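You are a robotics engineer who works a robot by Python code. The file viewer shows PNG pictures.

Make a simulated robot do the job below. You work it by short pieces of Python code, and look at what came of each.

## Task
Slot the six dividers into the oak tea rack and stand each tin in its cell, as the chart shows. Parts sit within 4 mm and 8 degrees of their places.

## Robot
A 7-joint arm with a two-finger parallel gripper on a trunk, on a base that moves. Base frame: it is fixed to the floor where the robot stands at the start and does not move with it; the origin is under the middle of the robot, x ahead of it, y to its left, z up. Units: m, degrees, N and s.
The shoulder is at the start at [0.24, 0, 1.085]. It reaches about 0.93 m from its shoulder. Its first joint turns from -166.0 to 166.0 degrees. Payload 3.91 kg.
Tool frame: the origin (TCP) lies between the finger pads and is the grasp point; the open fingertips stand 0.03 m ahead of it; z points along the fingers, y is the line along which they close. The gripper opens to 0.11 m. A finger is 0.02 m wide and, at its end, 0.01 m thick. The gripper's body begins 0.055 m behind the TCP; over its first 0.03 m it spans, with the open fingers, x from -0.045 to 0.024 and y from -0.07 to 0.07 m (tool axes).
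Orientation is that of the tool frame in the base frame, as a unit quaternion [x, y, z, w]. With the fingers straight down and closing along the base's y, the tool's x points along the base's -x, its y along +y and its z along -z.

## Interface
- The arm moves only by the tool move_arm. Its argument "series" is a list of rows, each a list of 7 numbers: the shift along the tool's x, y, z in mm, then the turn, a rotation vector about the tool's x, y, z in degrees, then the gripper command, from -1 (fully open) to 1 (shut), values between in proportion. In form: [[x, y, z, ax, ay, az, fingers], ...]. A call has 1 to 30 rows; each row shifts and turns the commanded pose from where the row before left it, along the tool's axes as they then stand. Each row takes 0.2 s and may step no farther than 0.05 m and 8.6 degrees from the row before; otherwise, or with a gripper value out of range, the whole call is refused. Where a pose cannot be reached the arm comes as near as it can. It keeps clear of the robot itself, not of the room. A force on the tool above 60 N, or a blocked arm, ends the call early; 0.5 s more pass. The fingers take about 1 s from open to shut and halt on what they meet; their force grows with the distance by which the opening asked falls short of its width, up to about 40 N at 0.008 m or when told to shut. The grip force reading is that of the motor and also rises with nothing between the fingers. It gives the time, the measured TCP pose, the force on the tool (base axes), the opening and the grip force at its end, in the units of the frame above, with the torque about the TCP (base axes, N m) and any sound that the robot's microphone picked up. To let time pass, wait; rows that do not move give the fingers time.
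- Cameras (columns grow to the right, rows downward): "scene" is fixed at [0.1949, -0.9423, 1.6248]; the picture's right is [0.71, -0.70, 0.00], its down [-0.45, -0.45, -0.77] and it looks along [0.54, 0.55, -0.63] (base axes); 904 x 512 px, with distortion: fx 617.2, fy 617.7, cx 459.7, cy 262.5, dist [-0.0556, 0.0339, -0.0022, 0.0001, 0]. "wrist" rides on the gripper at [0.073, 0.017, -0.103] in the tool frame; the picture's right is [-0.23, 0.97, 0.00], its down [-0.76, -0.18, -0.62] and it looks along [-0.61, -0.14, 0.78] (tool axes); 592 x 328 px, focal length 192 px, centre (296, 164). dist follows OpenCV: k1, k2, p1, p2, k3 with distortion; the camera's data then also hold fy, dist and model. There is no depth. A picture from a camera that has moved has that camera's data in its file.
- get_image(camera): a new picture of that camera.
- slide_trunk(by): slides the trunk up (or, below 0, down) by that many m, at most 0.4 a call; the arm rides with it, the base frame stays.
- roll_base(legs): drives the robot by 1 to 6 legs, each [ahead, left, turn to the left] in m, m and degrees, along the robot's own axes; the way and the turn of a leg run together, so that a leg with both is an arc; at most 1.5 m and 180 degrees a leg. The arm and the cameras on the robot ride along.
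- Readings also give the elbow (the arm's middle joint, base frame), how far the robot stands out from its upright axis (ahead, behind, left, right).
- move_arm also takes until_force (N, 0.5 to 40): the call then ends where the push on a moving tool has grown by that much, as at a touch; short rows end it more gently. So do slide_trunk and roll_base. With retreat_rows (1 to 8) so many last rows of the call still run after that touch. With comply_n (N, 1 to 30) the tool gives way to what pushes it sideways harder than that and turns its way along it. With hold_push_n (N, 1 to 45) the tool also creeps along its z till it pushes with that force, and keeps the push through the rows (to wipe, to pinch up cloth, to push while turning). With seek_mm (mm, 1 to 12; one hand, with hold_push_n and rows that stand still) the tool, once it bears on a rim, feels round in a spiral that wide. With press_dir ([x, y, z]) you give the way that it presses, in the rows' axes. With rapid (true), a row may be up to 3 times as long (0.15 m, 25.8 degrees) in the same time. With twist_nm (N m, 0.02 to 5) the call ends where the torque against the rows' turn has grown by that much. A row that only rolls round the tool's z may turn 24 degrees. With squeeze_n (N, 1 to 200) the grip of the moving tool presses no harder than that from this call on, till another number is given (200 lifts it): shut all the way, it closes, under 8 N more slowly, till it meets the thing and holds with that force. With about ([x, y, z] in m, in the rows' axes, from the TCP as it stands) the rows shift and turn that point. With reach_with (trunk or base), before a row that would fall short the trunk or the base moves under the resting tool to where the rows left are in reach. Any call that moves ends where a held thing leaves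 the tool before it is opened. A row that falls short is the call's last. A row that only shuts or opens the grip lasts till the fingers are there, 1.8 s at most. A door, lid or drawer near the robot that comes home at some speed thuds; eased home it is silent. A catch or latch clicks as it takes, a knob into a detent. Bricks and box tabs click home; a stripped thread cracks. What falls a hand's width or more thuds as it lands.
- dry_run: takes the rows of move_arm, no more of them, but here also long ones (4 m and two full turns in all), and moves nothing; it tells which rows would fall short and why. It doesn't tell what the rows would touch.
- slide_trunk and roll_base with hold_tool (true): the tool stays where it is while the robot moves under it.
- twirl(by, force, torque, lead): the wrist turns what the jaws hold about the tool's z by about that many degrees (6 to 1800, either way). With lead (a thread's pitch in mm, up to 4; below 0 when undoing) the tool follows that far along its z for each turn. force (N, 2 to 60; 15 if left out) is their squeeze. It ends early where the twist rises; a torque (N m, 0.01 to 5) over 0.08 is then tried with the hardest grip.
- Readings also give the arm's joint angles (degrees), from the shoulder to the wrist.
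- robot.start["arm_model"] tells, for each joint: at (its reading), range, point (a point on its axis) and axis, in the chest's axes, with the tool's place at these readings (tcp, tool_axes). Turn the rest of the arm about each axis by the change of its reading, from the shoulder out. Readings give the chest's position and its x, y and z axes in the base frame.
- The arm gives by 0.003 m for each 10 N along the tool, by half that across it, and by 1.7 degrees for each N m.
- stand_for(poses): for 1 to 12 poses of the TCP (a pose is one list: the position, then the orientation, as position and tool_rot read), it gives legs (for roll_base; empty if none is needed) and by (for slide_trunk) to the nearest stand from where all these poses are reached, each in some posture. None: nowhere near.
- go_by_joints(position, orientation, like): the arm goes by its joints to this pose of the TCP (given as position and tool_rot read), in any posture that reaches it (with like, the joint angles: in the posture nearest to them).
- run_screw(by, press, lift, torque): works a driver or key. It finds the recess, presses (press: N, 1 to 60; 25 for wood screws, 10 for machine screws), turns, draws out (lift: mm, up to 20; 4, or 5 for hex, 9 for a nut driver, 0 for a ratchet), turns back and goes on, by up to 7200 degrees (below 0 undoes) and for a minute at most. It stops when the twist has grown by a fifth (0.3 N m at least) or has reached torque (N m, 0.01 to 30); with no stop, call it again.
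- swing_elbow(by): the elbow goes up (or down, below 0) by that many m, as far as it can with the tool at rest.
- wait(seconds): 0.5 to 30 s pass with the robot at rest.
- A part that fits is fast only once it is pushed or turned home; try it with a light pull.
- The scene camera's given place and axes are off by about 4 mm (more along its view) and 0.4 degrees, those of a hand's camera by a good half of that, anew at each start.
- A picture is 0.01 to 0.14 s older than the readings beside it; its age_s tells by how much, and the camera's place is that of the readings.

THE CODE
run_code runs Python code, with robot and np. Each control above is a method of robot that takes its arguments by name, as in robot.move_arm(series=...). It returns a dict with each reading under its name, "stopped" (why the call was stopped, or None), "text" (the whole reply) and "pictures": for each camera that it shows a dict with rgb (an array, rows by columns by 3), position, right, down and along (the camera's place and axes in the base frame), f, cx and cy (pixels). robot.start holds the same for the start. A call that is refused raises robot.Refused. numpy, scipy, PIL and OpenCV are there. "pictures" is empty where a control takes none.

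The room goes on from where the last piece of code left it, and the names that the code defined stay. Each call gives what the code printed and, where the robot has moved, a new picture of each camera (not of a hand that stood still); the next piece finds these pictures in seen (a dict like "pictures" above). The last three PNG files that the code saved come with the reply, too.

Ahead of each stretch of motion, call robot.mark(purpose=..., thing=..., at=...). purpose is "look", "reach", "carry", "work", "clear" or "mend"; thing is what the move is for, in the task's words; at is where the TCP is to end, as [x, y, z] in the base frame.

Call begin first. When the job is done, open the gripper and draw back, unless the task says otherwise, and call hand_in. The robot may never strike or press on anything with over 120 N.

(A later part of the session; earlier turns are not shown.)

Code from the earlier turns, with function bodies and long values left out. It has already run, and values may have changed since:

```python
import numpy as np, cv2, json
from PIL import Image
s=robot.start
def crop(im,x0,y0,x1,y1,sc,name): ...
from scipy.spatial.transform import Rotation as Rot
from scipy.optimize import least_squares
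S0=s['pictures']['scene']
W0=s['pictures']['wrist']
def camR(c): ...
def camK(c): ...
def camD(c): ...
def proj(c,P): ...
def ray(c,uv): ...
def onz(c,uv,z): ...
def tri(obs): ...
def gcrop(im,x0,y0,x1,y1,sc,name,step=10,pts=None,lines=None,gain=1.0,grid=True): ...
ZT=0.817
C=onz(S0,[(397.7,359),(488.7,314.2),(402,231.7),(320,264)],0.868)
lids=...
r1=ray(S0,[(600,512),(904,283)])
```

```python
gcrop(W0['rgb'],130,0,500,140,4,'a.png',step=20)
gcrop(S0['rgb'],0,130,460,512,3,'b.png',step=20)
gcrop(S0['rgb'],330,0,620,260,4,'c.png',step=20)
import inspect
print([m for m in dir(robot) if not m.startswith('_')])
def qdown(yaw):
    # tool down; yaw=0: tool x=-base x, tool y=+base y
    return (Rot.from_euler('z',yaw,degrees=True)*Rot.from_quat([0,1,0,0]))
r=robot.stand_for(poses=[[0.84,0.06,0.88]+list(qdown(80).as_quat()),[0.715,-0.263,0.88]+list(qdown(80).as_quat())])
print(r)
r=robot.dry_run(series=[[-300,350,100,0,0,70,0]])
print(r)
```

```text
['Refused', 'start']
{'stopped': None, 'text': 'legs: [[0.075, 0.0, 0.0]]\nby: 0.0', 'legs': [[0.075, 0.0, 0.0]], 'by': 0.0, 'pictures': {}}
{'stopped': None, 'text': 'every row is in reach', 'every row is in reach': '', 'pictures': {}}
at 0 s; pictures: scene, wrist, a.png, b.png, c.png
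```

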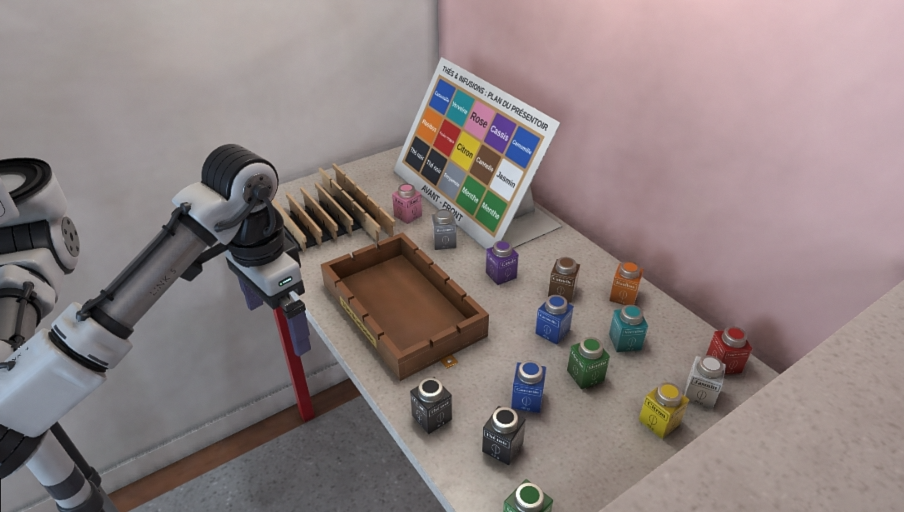

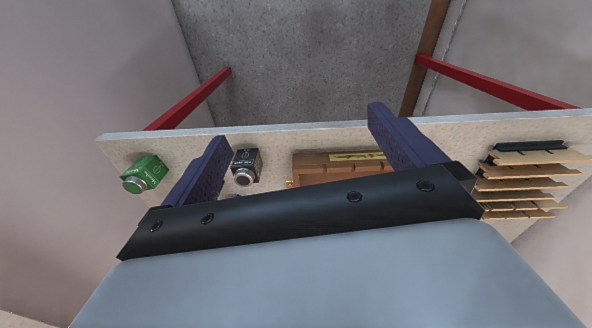

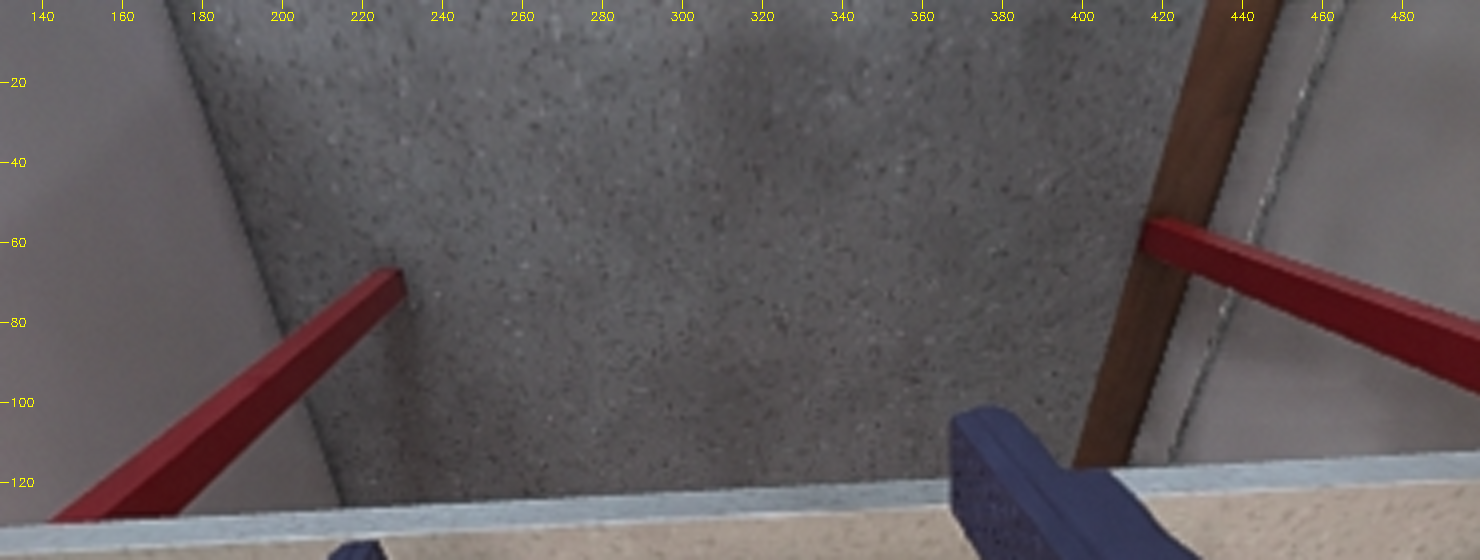

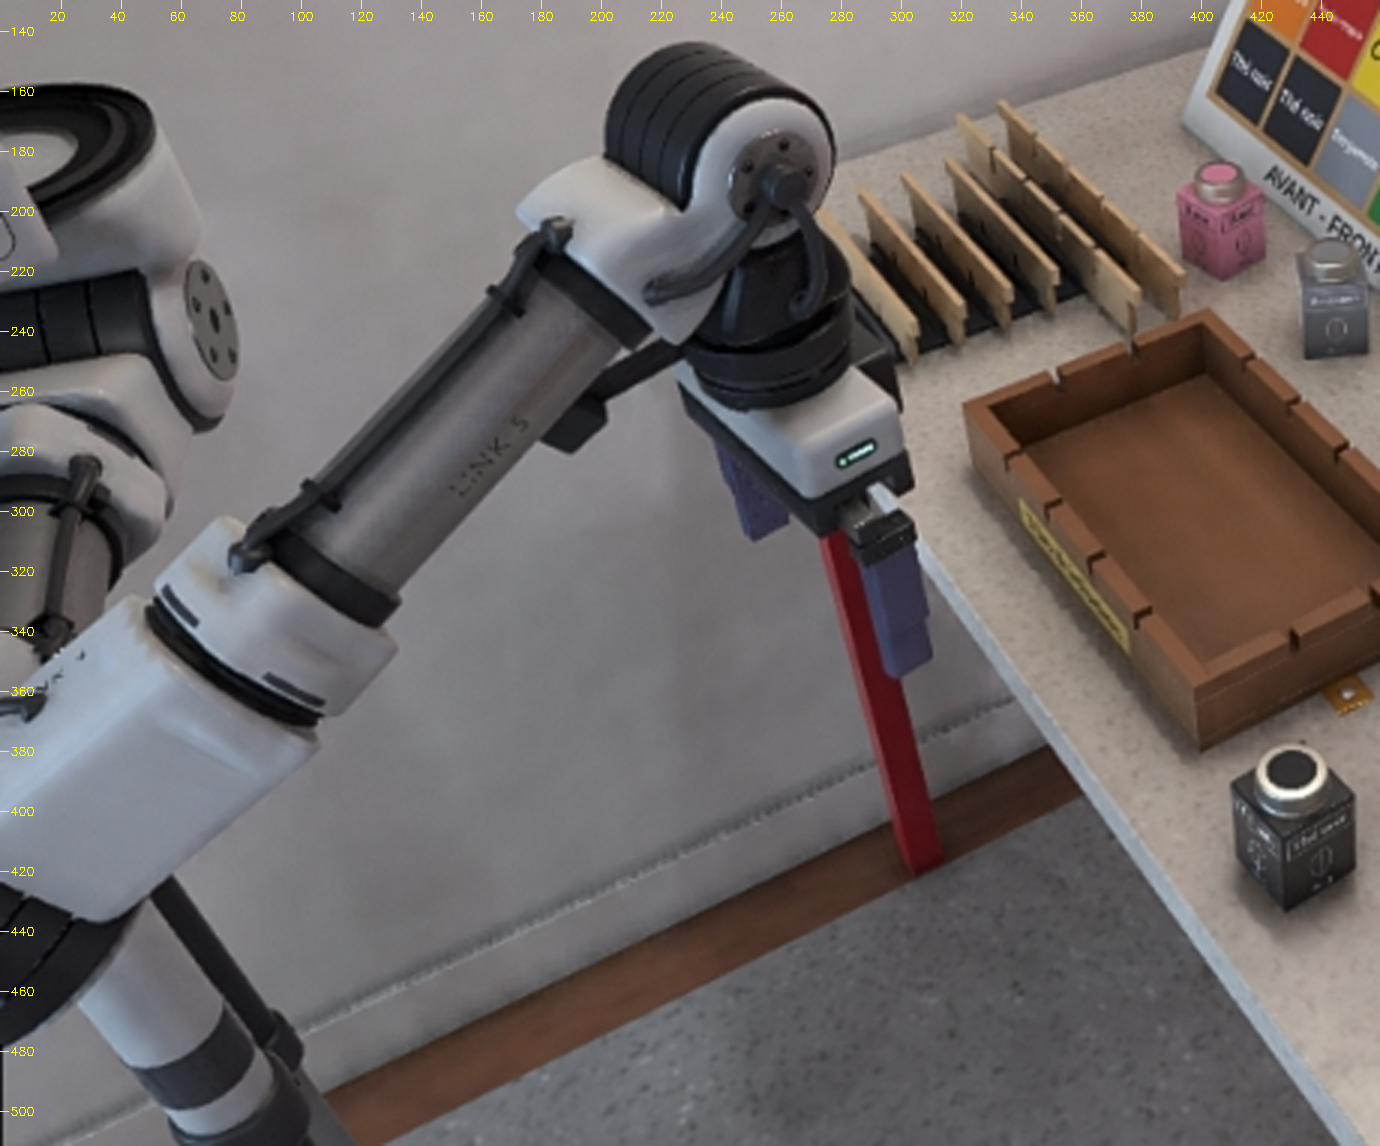

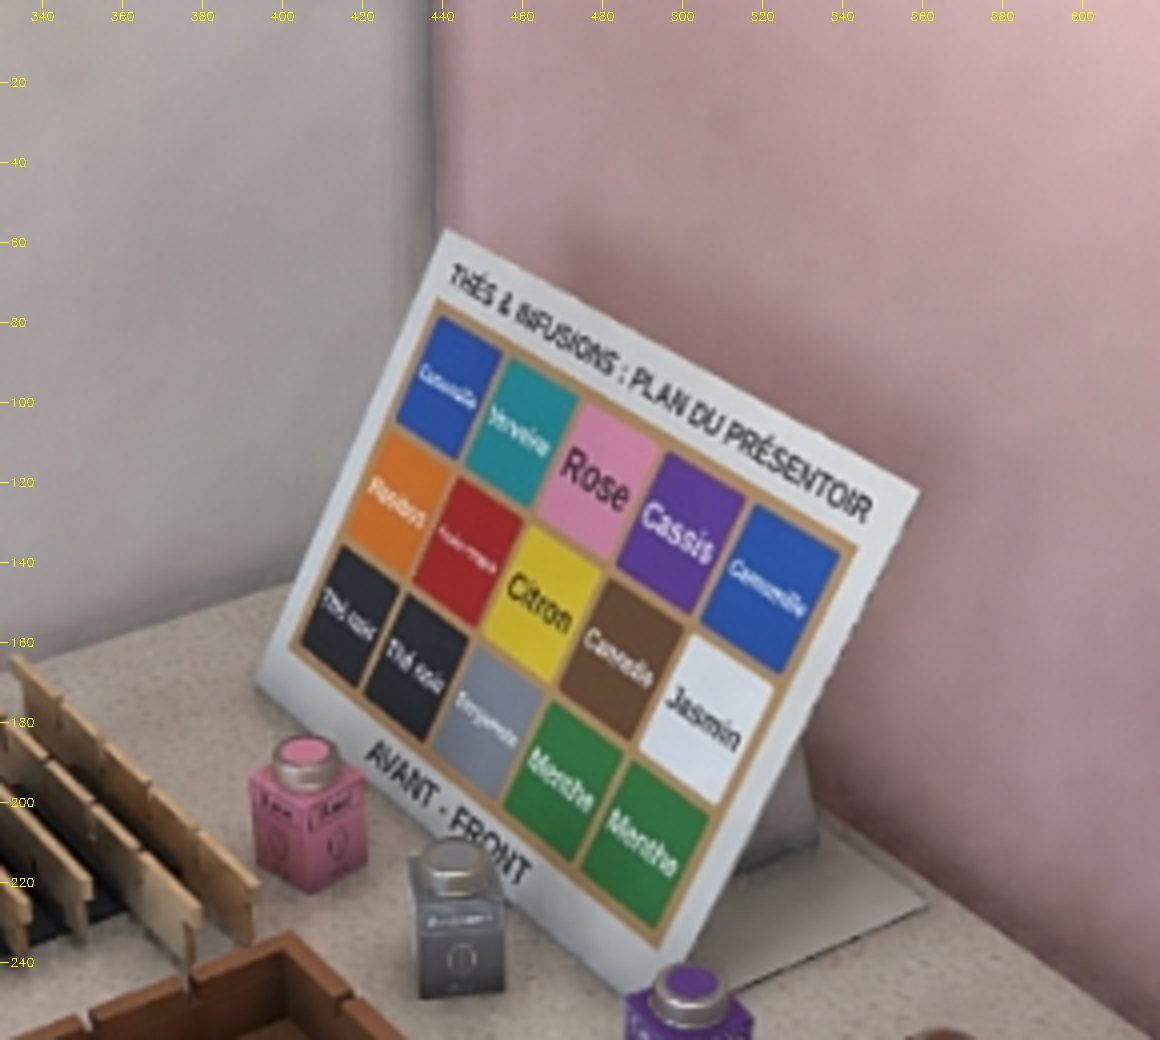

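```python
TY=-10.05
ex=np.array([np.cos(np.radians(TY)),np.sin(np.radians(TY)),0]); ey=np.array([-ex[1],ex[0],0])
def toT(P): P=np.atleast_2d(P); return np.c_[P@ex,P@ey,P[:,2]]
print('right wall floor',toT(onz(W0,[(170,0),(215,126)],0)))
print('left wall floor',toT(onz(W0,[(449,0),(411.5,116)],0)),toT(onz(S0,[(110,494),(350,379)],0)))
print('legs',toT(onz(W0,[(227,67),(420,55)],0)),toT(onz(S0,[(306,421)],0)))
print('table front',toT(onz(S0,[(400,437),(454.5,512),(307,311)],ZT)))
print('table back',toT(onz(S0,[(577,230),(645,277),(770,368)],ZT)))
print('table left',toT(onz(S0,[(279,184),(372,155)],ZT)))
print('table right',toT(onz(W0,[(96,140.5),(148,206)],ZT)))
for z in (1.05,1.07,1.09):print('ledge',toT(onz(S0,[(600,512),(904,283)],z)).ravel(),toT(onz(W0,[(0,309.5),(60,327.5)],z)).ravel())
d=ray(S0,[(438,30)])[0];o=S0['position']
for yy in (0.43,0.45,0.47,0.5):
    t=(yy-o@ey)/(d@ey); print('corner',toT(o+t*d))
for k,v in lids.items(): print(k,toT(onz(S0,[v],0.893))[0])
print('chart',toT(onz(S0,[(394,171),(487,248),(562,226)],ZT)))
d=ray(S0,[(441,57)])[0]; t=(0.307-o@ey)/(d@ey); print('chart top',toT(o+t*d))
d=ray(S0,[(559.5,122)])[0]; t=(-0.078-o@ey)/(d@ey); print('chart top',toT(o+t*d))
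print('rack',toT(C))
```

```text
right wall floor [[ 0.3385 -0.8387  0.    ]
 [ 0.9793 -0.8364  0.    ]]
left wall floor [[0.4121 0.4433 0.    ]
 [0.9823 0.4511 0.    ]] [[0.0534 0.4406 0.    ]
 [0.8252 0.4331 0.    ]]
legs [[ 0.6303 -0.6557  0.    ]
 [ 0.632   0.3867  0.    ]] [[0.6304 0.358  0.    ]]
table front [[ 0.6001 -0.3812  0.817 ]
 [ 0.5994 -0.5309  0.817 ]
 [ 0.5979 -0.0398  0.817 ]]
table back [[ 1.1945 -0.1404  0.817 ]
 [ 1.1976 -0.3364  0.817 ]
 [ 1.1933 -0.6273  0.817 ]]
table left [[0.7257 0.4161 0.817 ]
 [0.9814 0.4104 0.817 ]]
table right [[ 0.5996 -0.6907  0.817 ]
 [ 0.8107 -0.6957  0.817 ]]
ledge [ 0.6474 -0.7184  1.05    1.2525 -0.7219  1.05  ] [ 0.8125 -0.8335  1.05    0.9444 -0.8308  1.05  ]
ledge [ 0.6373 -0.7245  1.07    1.2213 -0.7279  1.07  ] [ 0.7404 -0.7303  1.07    0.8484 -0.7281  1.07  ]
ledge [ 0.6272 -0.7306  1.09    1.1902 -0.7339  1.09  ] [ 0.6683 -0.6271  1.09    0.7525 -0.6254  1.09  ]
corner [[1.2082 0.43   1.0933]]
corner [[1.2211 0.45   1.0853]]
corner [[1.2339 0.47   1.0773]]
corner [[1.2532 0.5    1.0652]]
rose [0.9159 0.1192 0.893 ]
berg [ 0.9256 -0.0131  0.893 ]
cassis [ 0.9617 -0.167   0.893 ]
cann [ 1.0281 -0.2762  0.893 ]
rooi [ 1.1181 -0.3521  0.893 ]
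camo1 [ 0.9425 -0.3441  0.893 ]
verv [ 1.0323 -0.4375  0.893 ]
menthe1 [ 0.9204 -0.4536  0.893 ]
rouge [ 1.1345 -0.5734  0.893 ]
jasmin [ 1.0467 -0.5916  0.893 ]
citron [ 0.9495 -0.5903  0.893 ]
camo2 [ 0.8064 -0.4368  0.893 ]
noir1 [ 0.6608 -0.3769  0.893 ]
noir2 [ 0.719  -0.4849  0.893 ]
menthe2 [ 0.6694 -0.6     0.893 ]
chart [[ 0.9883  0.3071  0.817 ]
 [ 0.9926 -0.0787  0.817 ]
 [ 1.1773 -0.1103  0.817 ]]
chart top [[1.1359 0.307  1.0778]]
chart top [[ 1.1661 -0.078   1.0595]]
rack [[ 0.658  -0.2822  0.868 ]
 [ 0.8423 -0.2829  0.868 ]
 [ 0.8413  0.0132  0.868 ]
 [ 0.6575  0.0134  0.868 ]]
at 0 s; pictures: none, as the robot has not moved
```

```python
am=s['arm_model']; Q0=np.array(am['at']); JP=np.array(am['point']); JA=np.array(am['axis']); JA/=np.linalg.norm(JA,axis=1,keepdims=True); JR=np.array(am['range'])
T0=np.array(am['tcp']); TA=Rot.from_matrix(np.array(am['tool_axes']).T).as_matrix()
def fk(q):
    R=np.eye(3);t=np.zeros(3);pts=[]
    for i in range(7):
        pts.append(R@JP[i]+t)
        Ri=Rot.from_rotvec(JA[i]*np.radians(q[i]-Q0[i])).as_matrix()
        t=R@(JP[i]-Ri@JP[i])+t; R=R@Ri
    return R@T0+t,R@TA,np.array(pts)
for j4 in (2,10,20,30,60,90,120,147):
    q=Q0.copy();q[3]=j4; p,R,pts=fk(q); print(j4,np.linalg.norm(pts[5]-pts[1]))
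def rowto(p0,R0,p1,R1,g=0):
    d=R0.inv().apply(np.array(p1)-np.array(p0))*1000; a=(R0.inv()*R1).as_rotvec(degrees=True)
    return [float(x) for x in d]+[float(x) for x in a]+[g]
P0=np.array(s['position']);R0=Rot.from_quat(s['tool_rot'])
for tgt,y in [((0.84,0.06,0.88),70),((0.84,0.06,0.96),70),((0.9226,-0.0424,0.91),0),((0.9226,-0.0424,0.91),40),((0.909,-0.174,0.91),0),((0.74,-0.268,0.88),80)]:
    print(tgt,y,robot.dry_run(series=[rowto(P0,R0,tgt,qdown(y))])['text'])
    print('   ',robot.stand_for(poses=[list(tgt)+list(qdown(y).as_quat())])['text'])
```

```text
2 0.7210992602545802
10 0.7233888968382282
20 0.7212952543505016
30 0.7137121194665875
60 0.6588088245929794
90 0.559008797291469
120 0.42111324465862904
147 0.2721587271708836
(0.84, 0.06, 0.88) 70 every row is in reach
    legs: [[0.075, 0.0, 0.0]]
by: 0.0
(0.84, 0.06, 0.96) 70 every row is in reach
    legs: [[0.075, 0.0, 0.0]]
by: 0.0
(0.9226, -0.0424, 0.91) 0 every row is in reach
    legs: [[0.15, 0.0, 0.0]]
by: 0.0
(0.9226, -0.0424, 0.91) 40 every row is in reach
    legs: [[0.15, 0.0, 0.0]]
by: 0.0
(0.909, -0.174, 0.91) 0 every row is in reach
    legs: [[0.15, 0.0, 0.0]]
by: 0.0
(0.74, -0.268, 0.88) 80 every row is in reach
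    legs: []
by: 0.0
at 0 s; pictures: scene, wrist
```

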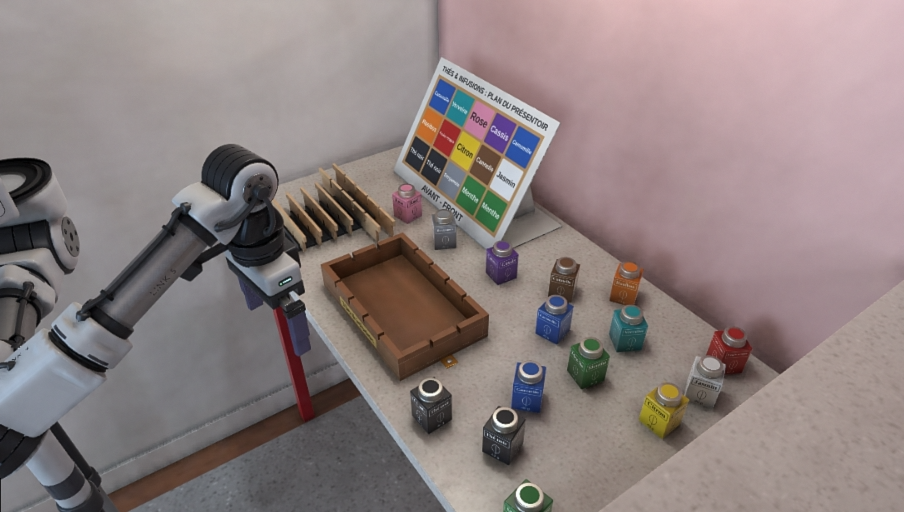

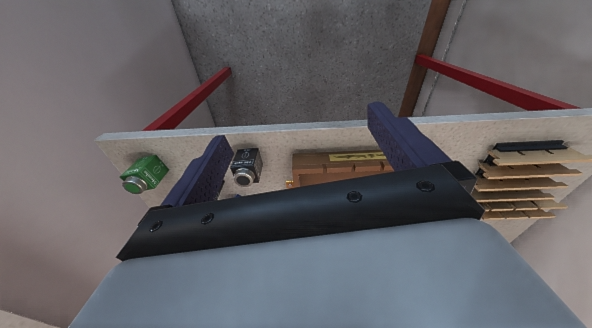

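```python
from scipy.interpolate import CubicSpline, PchipInterpolator
Rt0=Rot.from_matrix(TA)
RCT=camR(W0)@TA   # rows: cam axes in tool frame
print(RCT, TA.T@(W0['position']-P0))
PCT=np.array([0.073,0.017,-0.103])
def simcam(p,R):
    M=RCT@R.as_matrix().T
    return dict(position=np.array(p)+R.apply(PCT),right=M[0],down=M[1],along=M[2],f=191.8,cx=296.,cy=164.)
def gw(w): return float(np.clip(1-2*w/0.11,-1,1))
class St: pass
st=St(); st.p=np.array([0.433,-0.3476,1.057]); st.R=Rt0; st.g=-1.0; st.log=[]
def yawof(R):
    y=R.apply([0,1,0]); return np.degrees(np.arctan2(-y[0],y[1]))
def mkrows(poses,p=None,R=None):
    p=st.p.copy() if p is None else p; R=st.R if R is None else R; rows=[]
    for p1,R1,g in poses:
        rows.append(rowto(p,R,p1,R1,g)); p=np.array(p1);R=R1
    return rows
def show(r):
    print('t',r['clock'],'p',r['position'],'yaw %.2f'%yawof(Rot.from_quat(r['tool_rot'])),'tilt',Rot.from_quat(r['tool_rot']).apply([0,0,1])[:2].round(4),'F',r['wrist_force'],'T',r['ft_torque'],'open',r['opening'],r['finger_force'],'stop:',r['stopped'])
    print('   cmd',st.p,'yaw %.2f'%yawof(st.R),'elbow',r.get('elbow'),'q',r.get('joint angles'),'trunk',r.get('trunk travel left (down, up)'))
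    extra=[l for l in r['text'].split('\n') if l.split(':')[0] not in ('clock','position','tool_rot','wrist_force','ft_torque','opening','finger_force','joint angles','elbow','trunk travel left (down, up)','robot x, y, heading','stands out','chest position','chest axes')]
    if extra: print('   ',extra)
def run(poses,**kw):
    rows=mkrows(poses)
    r=robot.move_arm(series=rows,**kw)
    if r['stopped'] is None:
        st.p=np.array(poses[-1][0],float); st.R=poses[-1][1]
    else:
        st.p=np.array(r['position']); st.R=Rot.from_quat(r['tool_rot'])
    st.g=poses[-1][2]; st.r=r
    st.log.append(dict(r=r,p=st.p.copy(),R=st.R))
    show(r); return r
def path(wps,R1=None,g=None,vmax=0.040,amax=7.5,rot_span=(0,1),g_span=(0,0.7),nmin=2,blend=0.04):
    """smooth path from the commanded pose through waypoints (corners rounded), eased at both ends"""
    R1=st.R if R1 is None else R1; g=st.g if g is None else g
    W=[st.p.copy()]+[np.array(w,float) for w in wps]
    pts=[W[0]]
    for i in range(1,len(W)-1):
        a,b,c=W[i-1],W[i],W[i+1]; la=np.linalg.norm(b-a); lc=np.linalg.norm(c-b)
        if la<1e-6 or lc<1e-6: continue
        ra=min(blend,la*(1 if i==1 else .5)*0.9); rc=min(blend,lc*(1 if i==len(W)-2 else .5)*0.9)
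        A=b+(a-b)/la*ra; Cc=b+(c-b)/lc*rc
        for t in np.linspace(0,1,15): pts.append((1-t)**2*A+2*t*(1-t)*b+t*t*Cc)
    pts.append(W[-1]); pts=np.array(pts)
    sl=np.r_[0,np.cumsum(np.linalg.norm(np.diff(pts,axis=0),axis=1))]; L=sl[-1]
    rv=(st.R.inv()*R1).as_rotvec(degrees=True)
    for n in range(nmin,31):
        w=np.minimum(1,np.minimum(np.arange(1,n+1),np.arange(n,0,-1))/2.6); u=np.cumsum(w)/w.sum()
        Pp=np.array([np.interp(u*L,sl,pts[:,k]) for k in range(3)]).T if L>1e-9 else np.tile(W[-1],(n,1))
        fr=np.clip((u-rot_span[0])/(rot_span[1]-rot_span[0]),0,1)
        if np.max(np.linalg.norm(np.diff(np.vstack([st.p,Pp]),axis=0),axis=1))<=vmax and np.max(np.diff(np.r_[0,fr]))*np.linalg.norm(rv)<=amax: break
    else: raise Exception('path too long')
    return [(Pp[i],st.R*Rot.from_rotvec(rv*fr[i],degrees=True),(g if u[i]>=g_span[0] else st.g)) for i in range(n)]
for p,y in [((0.62,-0.22,1.04),20),((0.64,-0.24,1.03),20),((0.66,-0.25,1.03),30)]:
    print(proj(simcam(p,qdown(y)),C).round(0).tolist())
```

```text
[[-0.2278  0.9738  0.0001]
 [-0.7625 -0.1782 -0.6219]
 [-0.6055 -0.1419  0.7831]] [ 0.071   0.0165 -0.1034]
[[159.0, 46.0], [172.0, 160.0], [325.0, 193.0], [372.0, 112.0]]
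[[167.0, 29.0], [178.0, 155.0], [338.0, 190.0], [393.0, 103.0]]
[[177.0, -20.0], [164.0, 127.0], [328.0, 189.0], [397.0, 108.0]]
at 0 s; pictures: none, as the robot has not moved
```

```python
robot.mark(purpose="reach",thing="first long divider",at=[0.84,0.06,0.88])
r=run(path([(0.655,-0.235,1.025)],qdown(22),gw(0.024)))
print(r['pictures'].keys())
W1=r['pictures']['wrist']; S1=r['pictures']['scene']
print({k:v for k,v in W1.items() if k!='rgb'})
gcrop(W1['rgb'],140,0,430,200,5,'a.png')
```

```text
t 2.1 p [0.6533, -0.2354, 1.0251] yaw 22.01 tilt [-0.0032 -0.0047] F [-0.4, -1.0, -0.3] T [-0.02, 0.01, -0.04] open 0.0235 0.1 stop: None
   cmd [ 0.655 -0.235  1.025] yaw 22.00 elbow [0.3123, -0.3415, 1.1821] q [83.9, 104.8, -79.5, 104.2, 106.8, -96.3, 0.6] trunk [-0.6, 0.082]
    ["joints allow a turn about the tool's z of: [80.0, -170.0]"]
dict_keys([])
Traceback (most recent call last):
  File "code10", line 5, in <module>
    W1=r['pictures']['wrist']; S1=r['pictures']['scene']
       ~~~~~~~~~~~~~^^^^^^^^^
KeyError: 'wrist'
at 2 s; pictures: scene, wrist
```

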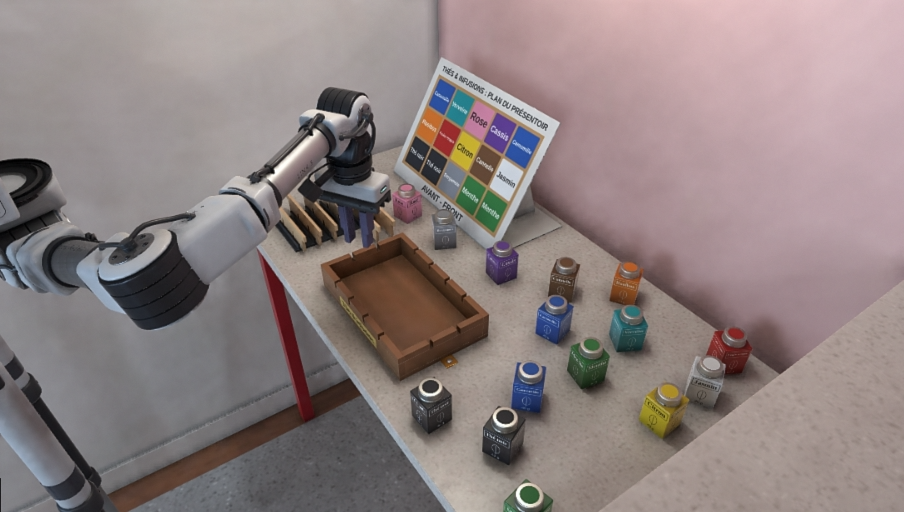

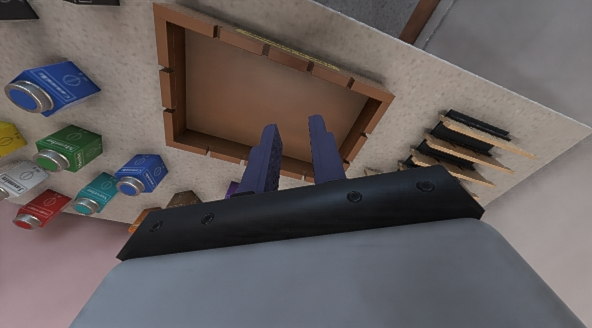

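```python
def pic(cam,n=1):
    ims=[]
    for i in range(n):
        r=robot.get_image(camera=cam); c=r['pictures'][cam]; ims.append(c['rgb'].astype(np.float32))
    c=dict(c); c['rgb']=np.mean(ims,0); c['read']={k:v for k,v in r.items() if k not in('pictures','text')}
    c['cmd']=(st.p.copy(),st.R)
    return c
W1=pic('wrist',4); S1=pic('scene',4)
print({k:v for k,v in W1.items() if k!='rgb'})
print({k:v for k,v in seen['wrist'].items() if k!='rgb'})
print(np.std(W1['rgb']-seen['wrist']['rgb']),np.std(S1['rgb']-seen['scene']['rgb']))
gcrop(W1['rgb'],140,0,420,200,5,'a.png',gain=1.3)
gcrop(W1['rgb'],145,0,265,170,8,'b.png',gain=1.5)
gcrop(S1['rgb'],310,225,500,385,7,'c.png',gain=1.4)
```

```text
{'position': array([ 0.5782, -0.2468,  1.1299]), 'right': array([-0.1536,  0.9881, -0.0043]), 'down': array([0.7725, 0.1228, 0.6231]), 'along': array([ 0.6162,  0.0923, -0.7822]), 'f': 191.8, 'cx': 296.0, 'cy': 164.0, 'age_s': 0.05, 'read': {'stopped': None, 'taken': ''}, 'cmd': (array([ 0.655, -0.235,  1.025]), Rotation.from_matrix(array([[-0.9272, -0.3746,  0.    ],
                            [-0.3746,  0.9272,  0.    ],
                            [-0.    ,  0.    , -1.    ]])))}
{'position': array([ 0.5782, -0.2468,  1.1299]), 'right': array([-0.1536,  0.9881, -0.0043]), 'down': array([0.7725, 0.1228, 0.6231]), 'along': array([ 0.6162,  0.0923, -0.7822]), 'f': 191.8, 'cx': 296.0, 'cy': 164.0, 'age_s': 0.05}
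2.000718 0.86774147
at 2 s; pictures: a.png, b.png, c.png
```

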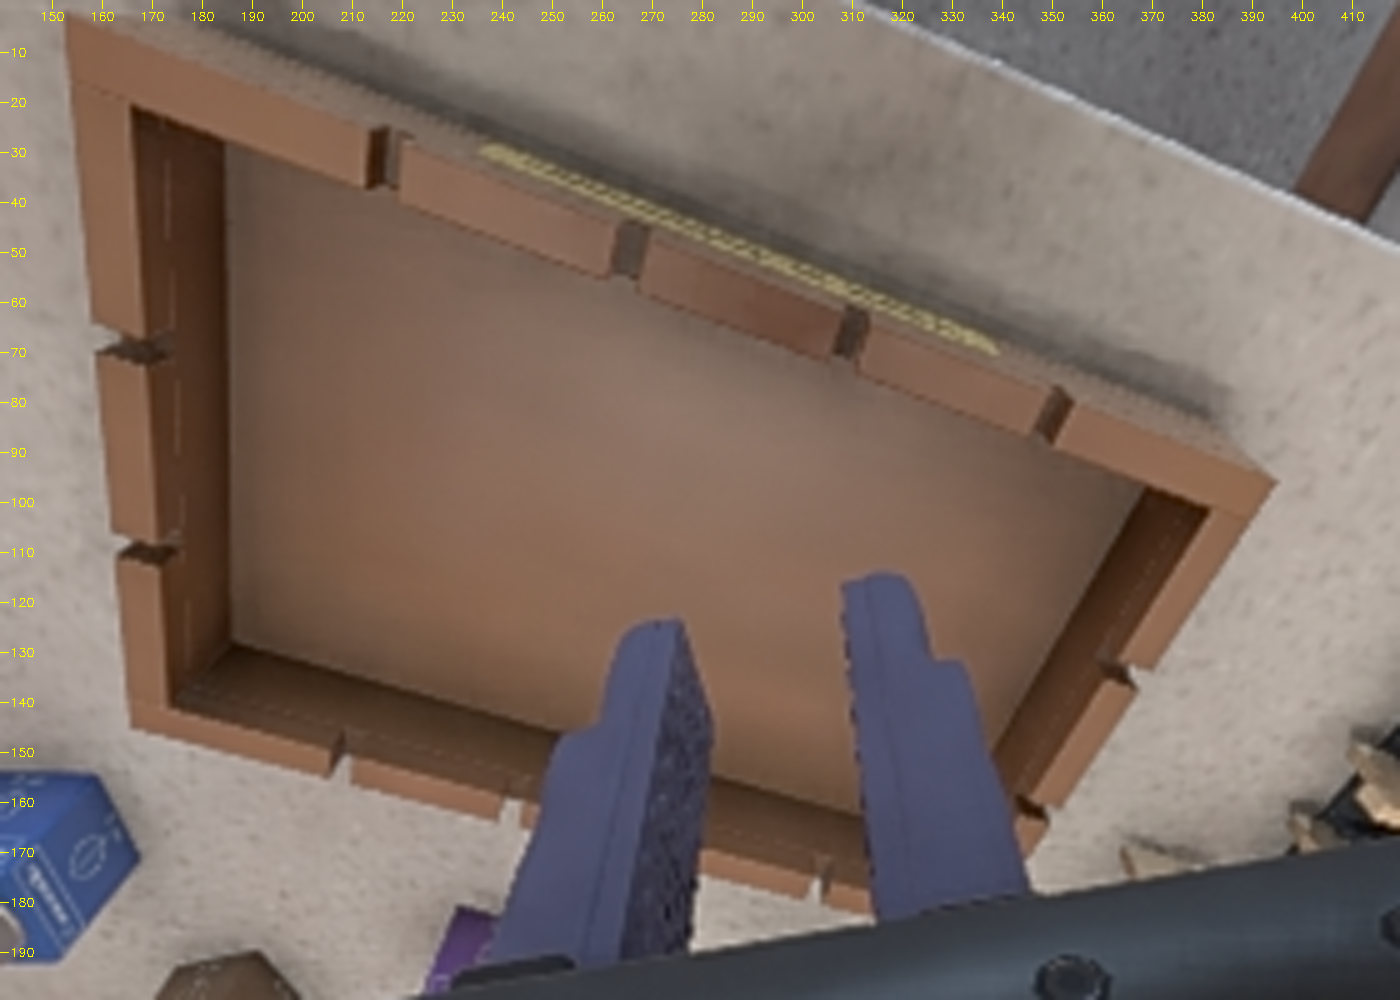

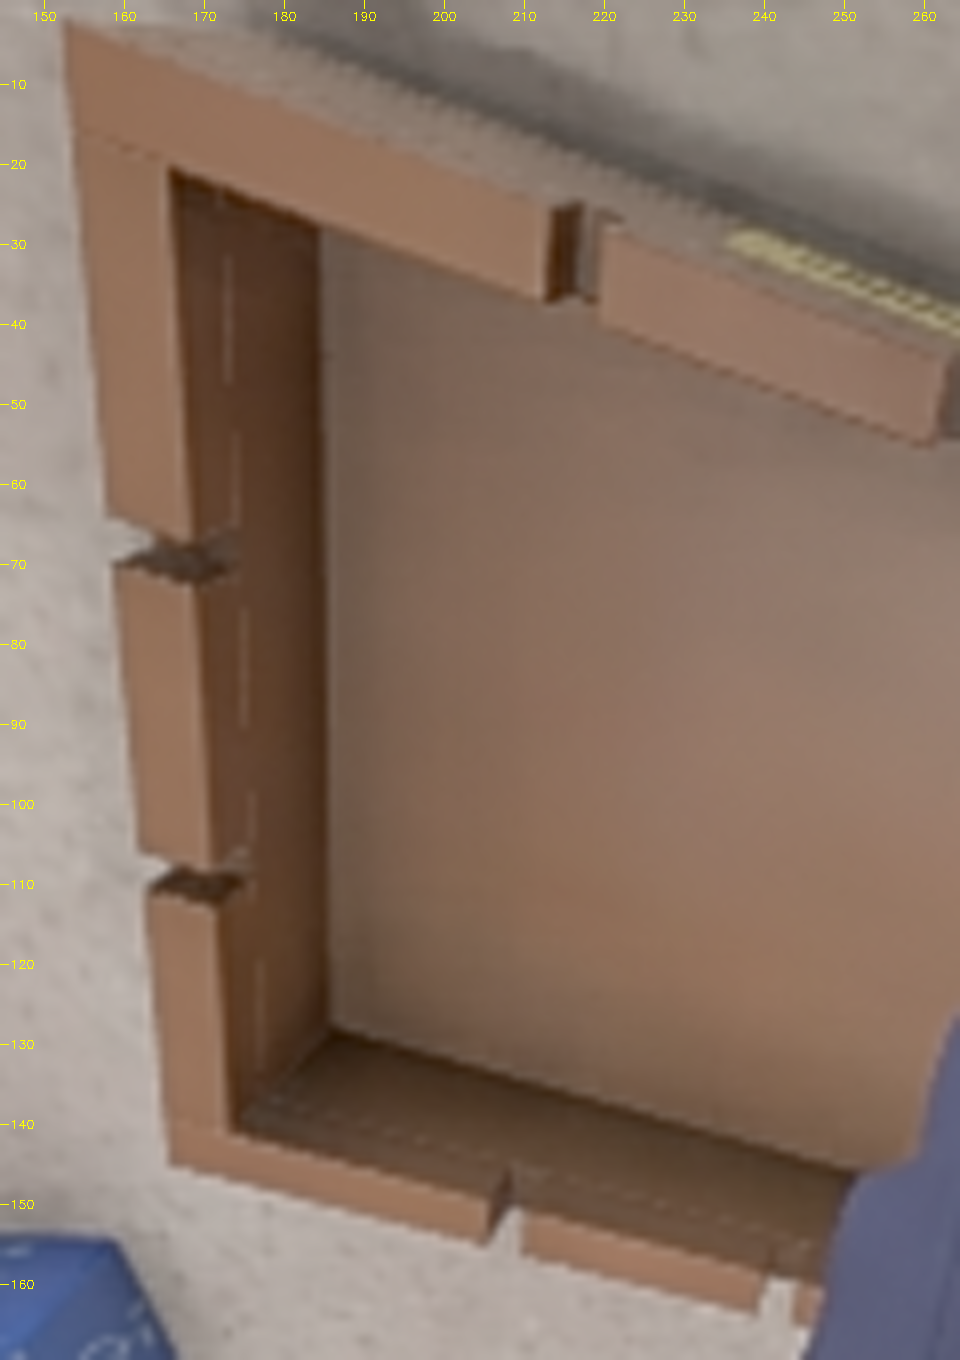

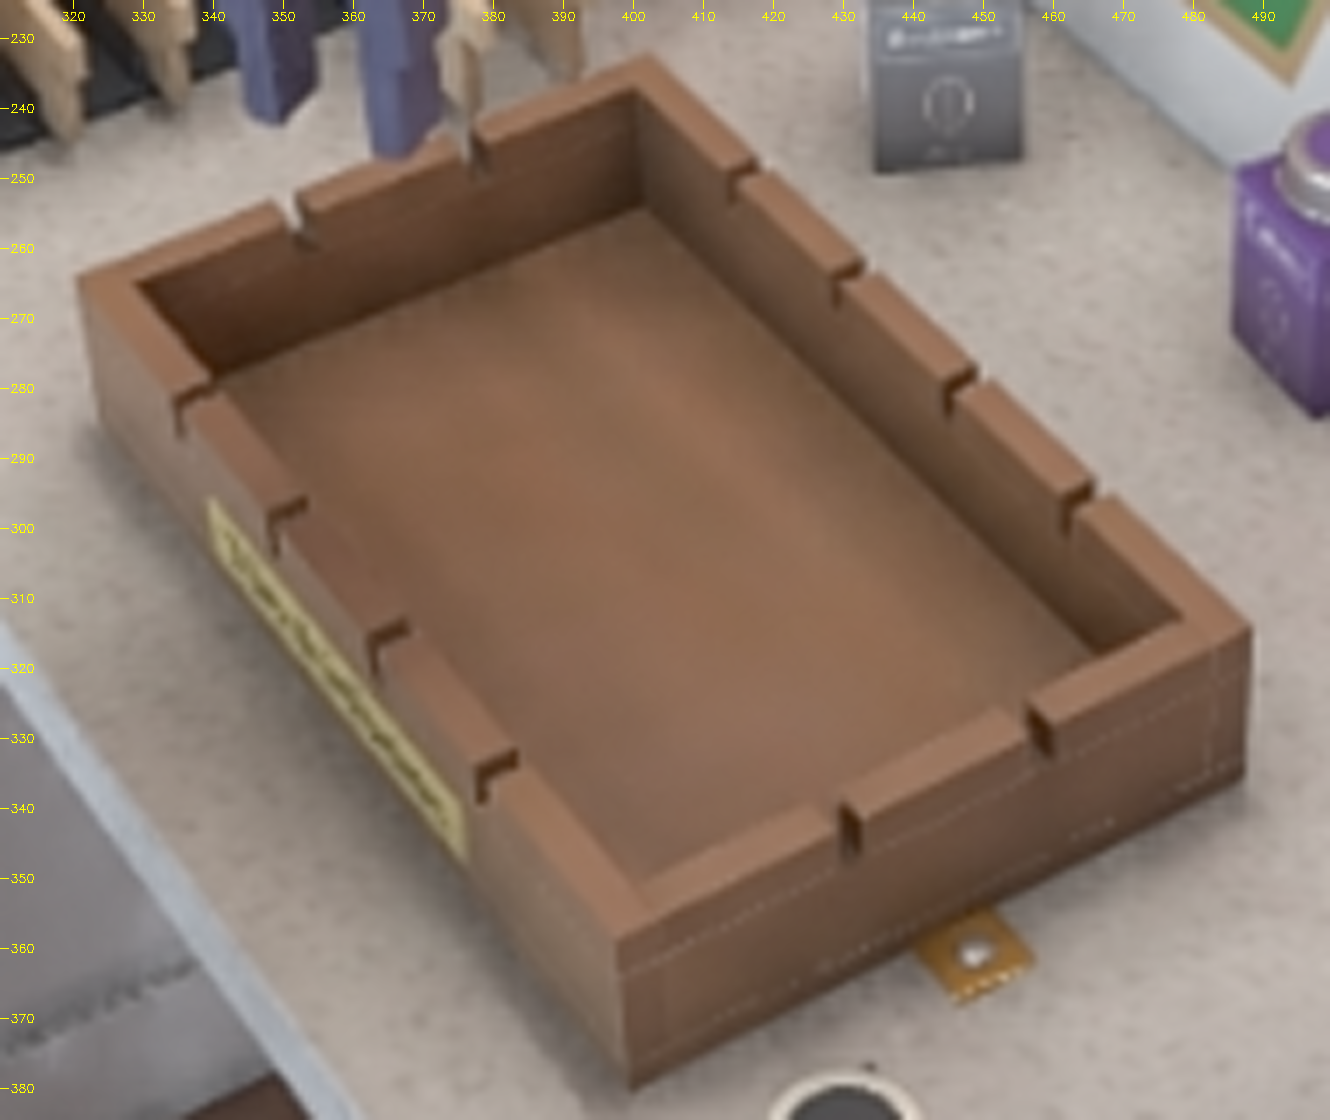

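```python
from scipy.ndimage import map_coordinates, gaussian_filter
def rz(a): a=np.radians(a); return np.array([[np.cos(a),-np.sin(a),0],[np.sin(a),np.cos(a),0],[0,0,1.]])
def adjcam(c,d):
    """d: dx,dy,dz (m), rotvec (deg) in base axes"""
    M=camR(c); U,_,Vt=np.linalg.svd(M); M=U@Vt
    M=M@Rot.from_rotvec(d[3:6],degrees=True).as_matrix().T
    o=dict(c); o['position']=np.array(c['position'])+d[:3]; o['right'],o['down'],o['along']=M
    return o
def rack_local(D):
    a,b,w,p,n,dn,hf,H=[D[k] for k in 'a b w p n dn hf H'.split()]
    E=[];B=[]
    ys=[-1.5*p,-.5*p,.5*p,1.5*p]; xs=[-.5*p,.5*p]
    for sx in(-1,1):
        br=[-b]+[v for y in ys for v in(y-n/2,y+n/2)]+[b]
        for i in range(0,len(br),2):
            y0,y1=br[i],br[i+1]
            E.append([(sx*a,y0,0),(sx*a,y1,0)]); E.append([(sx*(a-w),max(y0,-b+w),0),(sx*(a-w),min(y1,b-w),0)])
            B.append([(min(sx*a,sx*(a-w)),y0,-H),(max(sx*a,sx*(a-w)),y1,0)])
        for y in br[1:-1]: E.append([(sx*a,y,0),(sx*(a-w),y,0)])
        B.append([(min(sx*a,sx*(a-w)),-b,-H),(max(sx*a,sx*(a-w)),b,-dn)])
        E.append([(sx*(a-w),-b+w,-hf),(sx*(a-w),b-w,-hf)])
    for sy in(-1,1):
        br=[-a]+[v for x in xs for v in(x-n/2,x+n/2)]+[a]
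        for i in range(0,len(br),2):
            x0,x1=br[i],br[i+1]
            E.append([(x0,sy*b,0),(x1,sy*b,0)]); E.append([(max(x0,-a+w),sy*(b-w),0),(min(x1,a-w),sy*(b-w),0)])
            B.append([(x0,min(sy*b,sy*(b-w)),-H),(x1,max(sy*b,sy*(b-w)),0)])
        for x in br[1:-1]: E.append([(x,sy*b,0),(x,sy*(b-w),0)])
        B.append([(-a,min(sy*b,sy*(b-w)),-H),(a,max(sy*b,sy*(b-w)),-dn)])
        E.append([(-a+w,sy*(b-w),-hf),(a-w,sy*(b-w),-hf)])
        E.append([(-a,sy*b,-H),(a,sy*b,-H)])
    for sx in(-1,1):
        for sy in(-1,1): E.append([(sx*a,sy*b,0),(sx*a,sy*b,-H)])
    B.append([(-a,-b,-H),(a,b,-hf)])
    return np.array(E,float),np.array(B,float)
def place(EB,R,t):
    E,B=EB; return E@R.T+t,[(B,R,np.array(t,float))]
def visible(P,o,occ,eps=0.0003):
    vis=np.ones(len(P),bool)
    for B,R,t in occ:
        Pl=(P-t)@R; ol=(o-t)@R; d=ol-Pl; d[np.abs(d)<1e-12]=1e-12
        t0=((B[None,:,0]+eps)-Pl[:,None])/d[:,None]; t1=((B[None,:,1]-eps)-Pl[:,None])/d[:,None]
        tn=np.minimum(t0,t1).max(2); tf=np.maximum(t0,t1).min(2)
        vis&=~((tf>np.maximum(tn,0))&(tn<1)).any(1)
    return vis
def gripmask(c,grow=2):
    """True where the hand covers the wrist picture"""
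    im=c['rgb'].astype(np.float32); m=np.zeros(im.shape[:2],np.uint8)
    cv2.fillPoly(m,[np.array([(68,328),(116,258),(149,206),(172,204),(440,164),(459,159),(476,177),(485,210),(481,219),(510,240),(590,328)])],1)
    g=gaussian_filter(im,(0.7,0.7,0)); R_,G_,B_=g[...,0],g[...,1],g[...,2]
    fm=((B_>R_*1.12+2)&(B_>G_*1.15+2)&(np.abs(R_-G_)<0.22*G_+6)).astype(np.uint8)
    fm[:95]=0; fm[:,:150]=0; fm[:,450:]=0
    fm=cv2.morphologyEx(fm,cv2.MORPH_OPEN,np.ones((3,3),np.uint8)); fm=cv2.morphologyEx(fm,cv2.MORPH_CLOSE,np.ones((3,3),np.uint8))
    return cv2.dilate(m|fm,np.ones((2*grow+1,2*grow+1),np.uint8))>0
def measure(c,E,occ,mask=None,rng=3.0,spacing=2.0,thr=5.0,margin=1.2,sig=None):
    """edge points: returns segment index, parameter, measured pixel, normal"""
    o=np.array(c['position']); al=np.array(c['along'])
    idx=[];tt=[]
    front=((E-o)@al>0.03).all(1)
    A=proj(c,E[:,0]);Bq=proj(c,E[:,1]);L=np.linalg.norm(A-Bq,axis=1)
    for i in range(len(E)):
        if not front[i] or L[i]<2*margin+0.5 or L[i]>5000: continue
        n=max(1,int((L[i]-2*margin)/spacing)+1); t=(margin+(np.arange(n)+.5)/n*(L[i]-2*margin))/L[i]
        idx+= [i]*n; tt+=list(t)
    if not idx: return None
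    idx=np.array(idx);tt=np.array(tt)
    P=E[idx,0]+(E[idx,1]-E[idx,0])*tt[:,None]
    uv=proj(c,P); uv2=proj(c,P+(E[idx,1]-E[idx,0])*1e-3); tg=uv2-uv; tg/=np.linalg.norm(tg,axis=1,keepdims=True); nr=np.c_[-tg[:,1],tg[:,0]]
    H,W=c['rgb'].shape[:2]
    ok=(uv[:,0]>3)&(uv[:,0]<W-4)&(uv[:,1]>3)&(uv[:,1]<H-4)
    ok&=visible(P,o,occ)
    if mask is not None: ok&=~mask[np.clip(uv[:,1].round().astype(int),0,H-1),np.clip(uv[:,0].round().astype(int),0,W-1)]
    idx,tt,uv,nr,tg=idx[ok],tt[ok],uv[ok],nr[ok],tg[ok]
    if len(idx)==0: return None
    if 'spl' not in c or c['spl'] is None:
        from scipy.ndimage import spline_filter
        c['spl']=[spline_filter(c['rgb'][...,k].astype(float),3) for k in range(3)]
    ss=np.arange(-rng-0.5,rng+0.501,0.125)
    prof=np.zeros((len(idx),len(ss),3))
    for dt in(-0.7,0,0.7):
        Q=uv[:,None]+nr[:,None]*ss[None,:,None]+tg[:,None]*dt
        for k in range(3): prof[...,k]+=map_coordinates(c['spl'][k],[Q[...,1],Q[...,0]],order=3,prefilter=False,mode='nearest')/3
    G=np.linalg.norm(prof[:,8:]-prof[:,:-8],axis=2); sm=ss[4:-4]
    pk=np.zeros_like(G,bool); pk[:,1:-1]=(G[:,1:-1]>=G[:,:-2])&(G[:,1:-1]>G[:,2:])
    sig=sig or rng*0.7
    sc=np.where(pk&(G>thr),np.sqrt(G)*np.exp(-.5*(sm/sig)**2),0); j=sc.argmax(1); ar=np.arange(len(j)); ok=sc[ar,j]>0
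    j=np.clip(j,1,len(sm)-2); y0,y1,y2=G[ar,j-1],G[ar,j],G[ar,j+1]
    off=sm[j]+0.125*np.clip(0.5*(y0-y2)/(y0-2*y1+y2-1e-9),-1,1)
    w=np.clip(y1/25,0.3,1)
    return dict(idx=idx[ok],t=tt[ok],uv=(uv+nr*off[:,None])[ok],n=nr[ok],w=w[ok])
def resid(c,E,m):
    if m is None: return np.zeros(0)
    P=E[m['idx'],0]+(E[m['idx'],1]-E[m['idx'],0])*m['t'][:,None]
    return ((proj(c,P)-m['uv'])*m['n']).sum(1)*m['w']
def robust(r,s=0.3): return np.sign(r)*np.sqrt(np.log1p((r/s)**2))*s
def vislines(c,E,occ,mask=None,n=24):
    out=[];t=np.linspace(0,1,n+1);H,W=c['rgb'].shape[:2]
    for a,b in E:
        P=a+(b-a)*t[:,None]
        if ((P-c['position'])@c['along']<0.02).any(): continue
        v=visible(P,np.array(c['position']),occ); uv=proj(c,P)
        if mask is not None: v&=~mask[np.clip(uv[:,1].round().astype(int),0,H-1),np.clip(uv[:,0].round().astype(int),0,W-1)]
        out+=[(uv[i],uv[i+1]) for i in range(n) if v[i] and v[i+1]]
    return out
def prep(c):
    from scipy.ndimage import spline_filter
    c['spl']=[spline_filter(c['rgb'][...,k].astype(float),3) for k in range(3)]; return c
W0=prep(dict(W0)); S0=prep(dict(S0)); prep(W1); prep(S1)
W0['mask']=gripmask(W0); W1['mask']=gripmask(W1)
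# rough look at the rack corners in the wrist picture
Cw=onz(W1,[(152.5,2),(166,145),(395,96)],0.868); print(Cw, C)
for a,b in [((152.5,2),(397.7,359)),((166,145),(488.7,314.2)),((395,96),(320.4,264))]: print(tri([(W1,a),(S1,b)]))
Image.fromarray((W1['mask']*255).astype(np.uint8)).save('a.png')
```

```text
[[ 0.594  -0.3974  0.868 ]
 [ 0.7787 -0.4304  0.868 ]
 [ 0.6467 -0.1012  0.868 ]] [[ 0.5987 -0.3927  0.868 ]
 [ 0.78   -0.4256  0.868 ]
 [ 0.8306 -0.1338  0.868 ]
 [ 0.6497 -0.1015  0.868 ]]
(array([ 0.595 , -0.3956,  0.8723]), [array([-0.3,  1.5]), array([-0.7,  0.4])])
(array([ 0.7766, -0.4282,  0.8715]), [array([-0. ,  0.3]), array([-0.1,  0.2])])
(array([ 0.6476, -0.1034,  0.8701]), [array([-1.2,  0.9]), array([-0.9,  0.1])])
at 2 s; pictures: a.png
```

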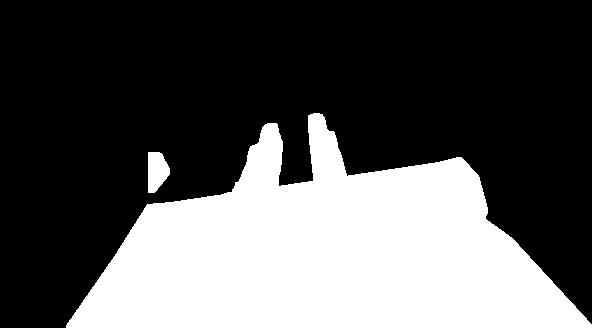

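```python
def toolR_from_cam(c): 
    return Rot.from_matrix(camR(c).T@RCT).as_matrix()
def wcam(c,he,d):
    Rt=toolR_from_cam(c)
    return adjcam(c,np.r_[Rt@he[:3]+d[:3],Rt@he[3:]+d[3:]])
class Fit:
    def __init__(s): s.v={}; s.pr={}
    def add(s,k,v,sig=None,mean=None):
        s.v[k]=np.atleast_1d(np.array(v,float)); 
        s.pr[k]=(np.array(s.v[k] if mean is None else mean,float).copy(),np.ones_like(s.v[k])*(1e3 if sig is None else np.array(sig)))
    def solve(s,keys,views,rngs=(3,2,1.5,1.2),pxw=0.35,verbose=True,extra=None):
        """views: list of fn(v)->(cam,E,occ,mask)"""
        def unpack(x):
            v=dict(s.v);i=0
            for k in keys: n=len(s.v[k]); v[k]=x[i:i+n]; i+=n
            return v
        x=np.concatenate([s.v[k] for k in keys])
        mu=np.concatenate([s.pr[k][0] for k in keys]); sg=np.concatenate([s.pr[k][1] for k in keys])
        for rng in rngs:
            v=unpack(x); ms=[]
            for f in views:
                c,E,occ,mask=f(v); ms.append(measure(c,E,occ,mask,rng=rng))
            sc=max(0.3,rng/5)
            def fun(x):
                v=unpack(x); out=[(x-mu)/sg]
                for f,m in zip(views,ms):
                    c,E,_,_=f(v); out.append(robust(resid(c,E,m),sc)/pxw)
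                if extra: out.append(extra(v))
                return np.concatenate(out)
            sol=least_squares(fun,x,x_scale='jac',max_nfev=25,diff_step=None); x=sol.x
        s.v=unpack(x); s.ms=ms
        cov=np.linalg.pinv(sol.jac.T@sol.jac); s.sd=unpack(np.sqrt(np.diag(cov)))
        if verbose:
            for k in keys: print(k,s.v[k].round(5),'+-',s.sd[k].round(5))
            for f,m in zip(views,ms):
                c,E,_,_=f(s.v); rr=resid(c,E,m); print('  n',len(rr),'med|r| %.3f'%(np.median(np.abs(rr)) if len(rr) else 0),end=';')
            print()
F=Fit()
F.add('rack',[0.7128,-0.2658,0.871,-10.05],[1,1,1,10])
DK='a b w p n dn hf H'.split()
F.add('dims',[0.0917,0.1475,0.012,0.056,0.007,0.012,0.043,0.051],0.003)
F.add('sc',np.zeros(6),[0.004]*3+[0.4]*3)
F.add('he',np.zeros(6),[0.0023]*3+[0.23]*3)
NS=[0.001]*3+[0.1]*3
def rackEB(v): return place(rack_local(dict(zip(DK,v['dims']))),rz(v['rack'][3]),v['rack'][:3])
WP={}
def addw(name,c): WP[name]=c; F.add(name,np.zeros(6),NS)
addw('w0',W0); addw('w1',W1)
def camof(name,v): return wcam(WP[name],v['he'],v[name])
def v_scene(v): E,o=rackEB(v); return adjcam(S0,v['sc']),E,o,None
def v_w(name): 
    def f(v): E,o=rackEB(v); return camof(name,v),E,o,WP[name]['mask']
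    return f
# start from hand-picked corners
obs=[('s',(-1,-1),(397.7,359)),('s',(1,-1),(488.7,314.2)),('s',(1,1),(402,231.7)),('s',(-1,1),(320.4,264)),('w1',(-1,-1),(152.5,2)),('w1',(1,-1),(166,145)),('w1',(-1,1),(395,96)),('w0',(-1,-1),(292.3,168.8))]
def ex0(v):
    o=[]
    for n,sg,uv in obs:
        P=rz(v['rack'][3])@np.array([sg[0]*v['dims'][0],sg[1]*v['dims'][1],0])+v['rack'][:3]
        c=adjcam(S0,v['sc']) if n=='s' else camof(n,v); o+=list((proj(c,P)[0]-uv)/0.4)
    return np.array(o)
F.solve(['rack','dims','sc','he','w0','w1'],[],rngs=(1,),extra=ex0)
F.solve(['rack','dims','sc','he','w0','w1'],[v_scene,v_w('w0'),v_w('w1')],rngs=(2,1.5,1.2))
def overlay(f,box,sc,name,gain=1.3):
    c,E,o,m=f(F.v); gcrop(c['rgb'],*box,sc,name,lines=vislines(c,E,o,m),gain=gain)
overlay(v_w('w1'),(140,0,420,200),5,'a.png'); overlay(v_scene,(310,225,500,385),7,'b.png')
```

```text
rack [  0.7105  -0.2647   0.8736 -10.0535] +- [0.0027 0.0025 0.0028 0.2039]
dims [0.0915 0.1473 0.012  0.056  0.007  0.012  0.043  0.051 ] +- [0.0005 0.0008 0.003  0.003  0.003  0.003  0.003  0.003 ]
sc [-0.0014  0.0007 -0.0001  0.1214 -0.006   0.019 ] +- [0.0033 0.0035 0.0035 0.1816 0.2056 0.1964]
he [-0.0008 -0.0003 -0.     -0.0432 -0.0309 -0.0192] +- [0.0021 0.002  0.0022 0.2015 0.1991 0.1886]
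w0 [ 0.0001 -0.0002  0.0001 -0.0117 -0.0079 -0.0077] +- [0.0009 0.0009 0.001  0.0973 0.0962 0.0982]
w1 [ 0.      0.0002 -0.0001  0.0175  0.0095  0.0113] +- [0.0009 0.0009 0.0009 0.0962 0.0963 0.0972]

rack [ 0.7093 -0.2651  0.8758 -9.9669] +- [0.0023 0.0021 0.0026 0.1696]
dims [0.0917 0.1469 0.0119 0.0552 0.0069 0.012  0.0442 0.0542] +- [0.0004 0.0006 0.0001 0.0002 0.0001 0.003  0.0002 0.0003]
sc [-0.0041 -0.0008 -0.0047  0.2705 -0.3236  0.1157] +- [0.0027 0.0032 0.0026 0.0513 0.0556 0.1688]
he [-0.0012 -0.0002 -0.0015 -0.0752  0.209  -0.1236] +- [0.0019 0.0019 0.0021 0.0904 0.1016 0.1629]
w0 [ 0.      0.0001  0.0004 -0.0232 -0.0084  0.043 ] +- [0.0009 0.0009 0.0008 0.0887 0.0934 0.086 ]
w1 [ 0.0003 -0.     -0.0001  0.0168  0.0584 -0.0199] +- [0.0009 0.0009 0.0008 0.0835 0.0877 0.0862]
  n 558 med|r| 0.059;  n 112 med|r| 0.146;  n 710 med|r| 0.111;
at 2 s; pictures: a.png, b.png
```

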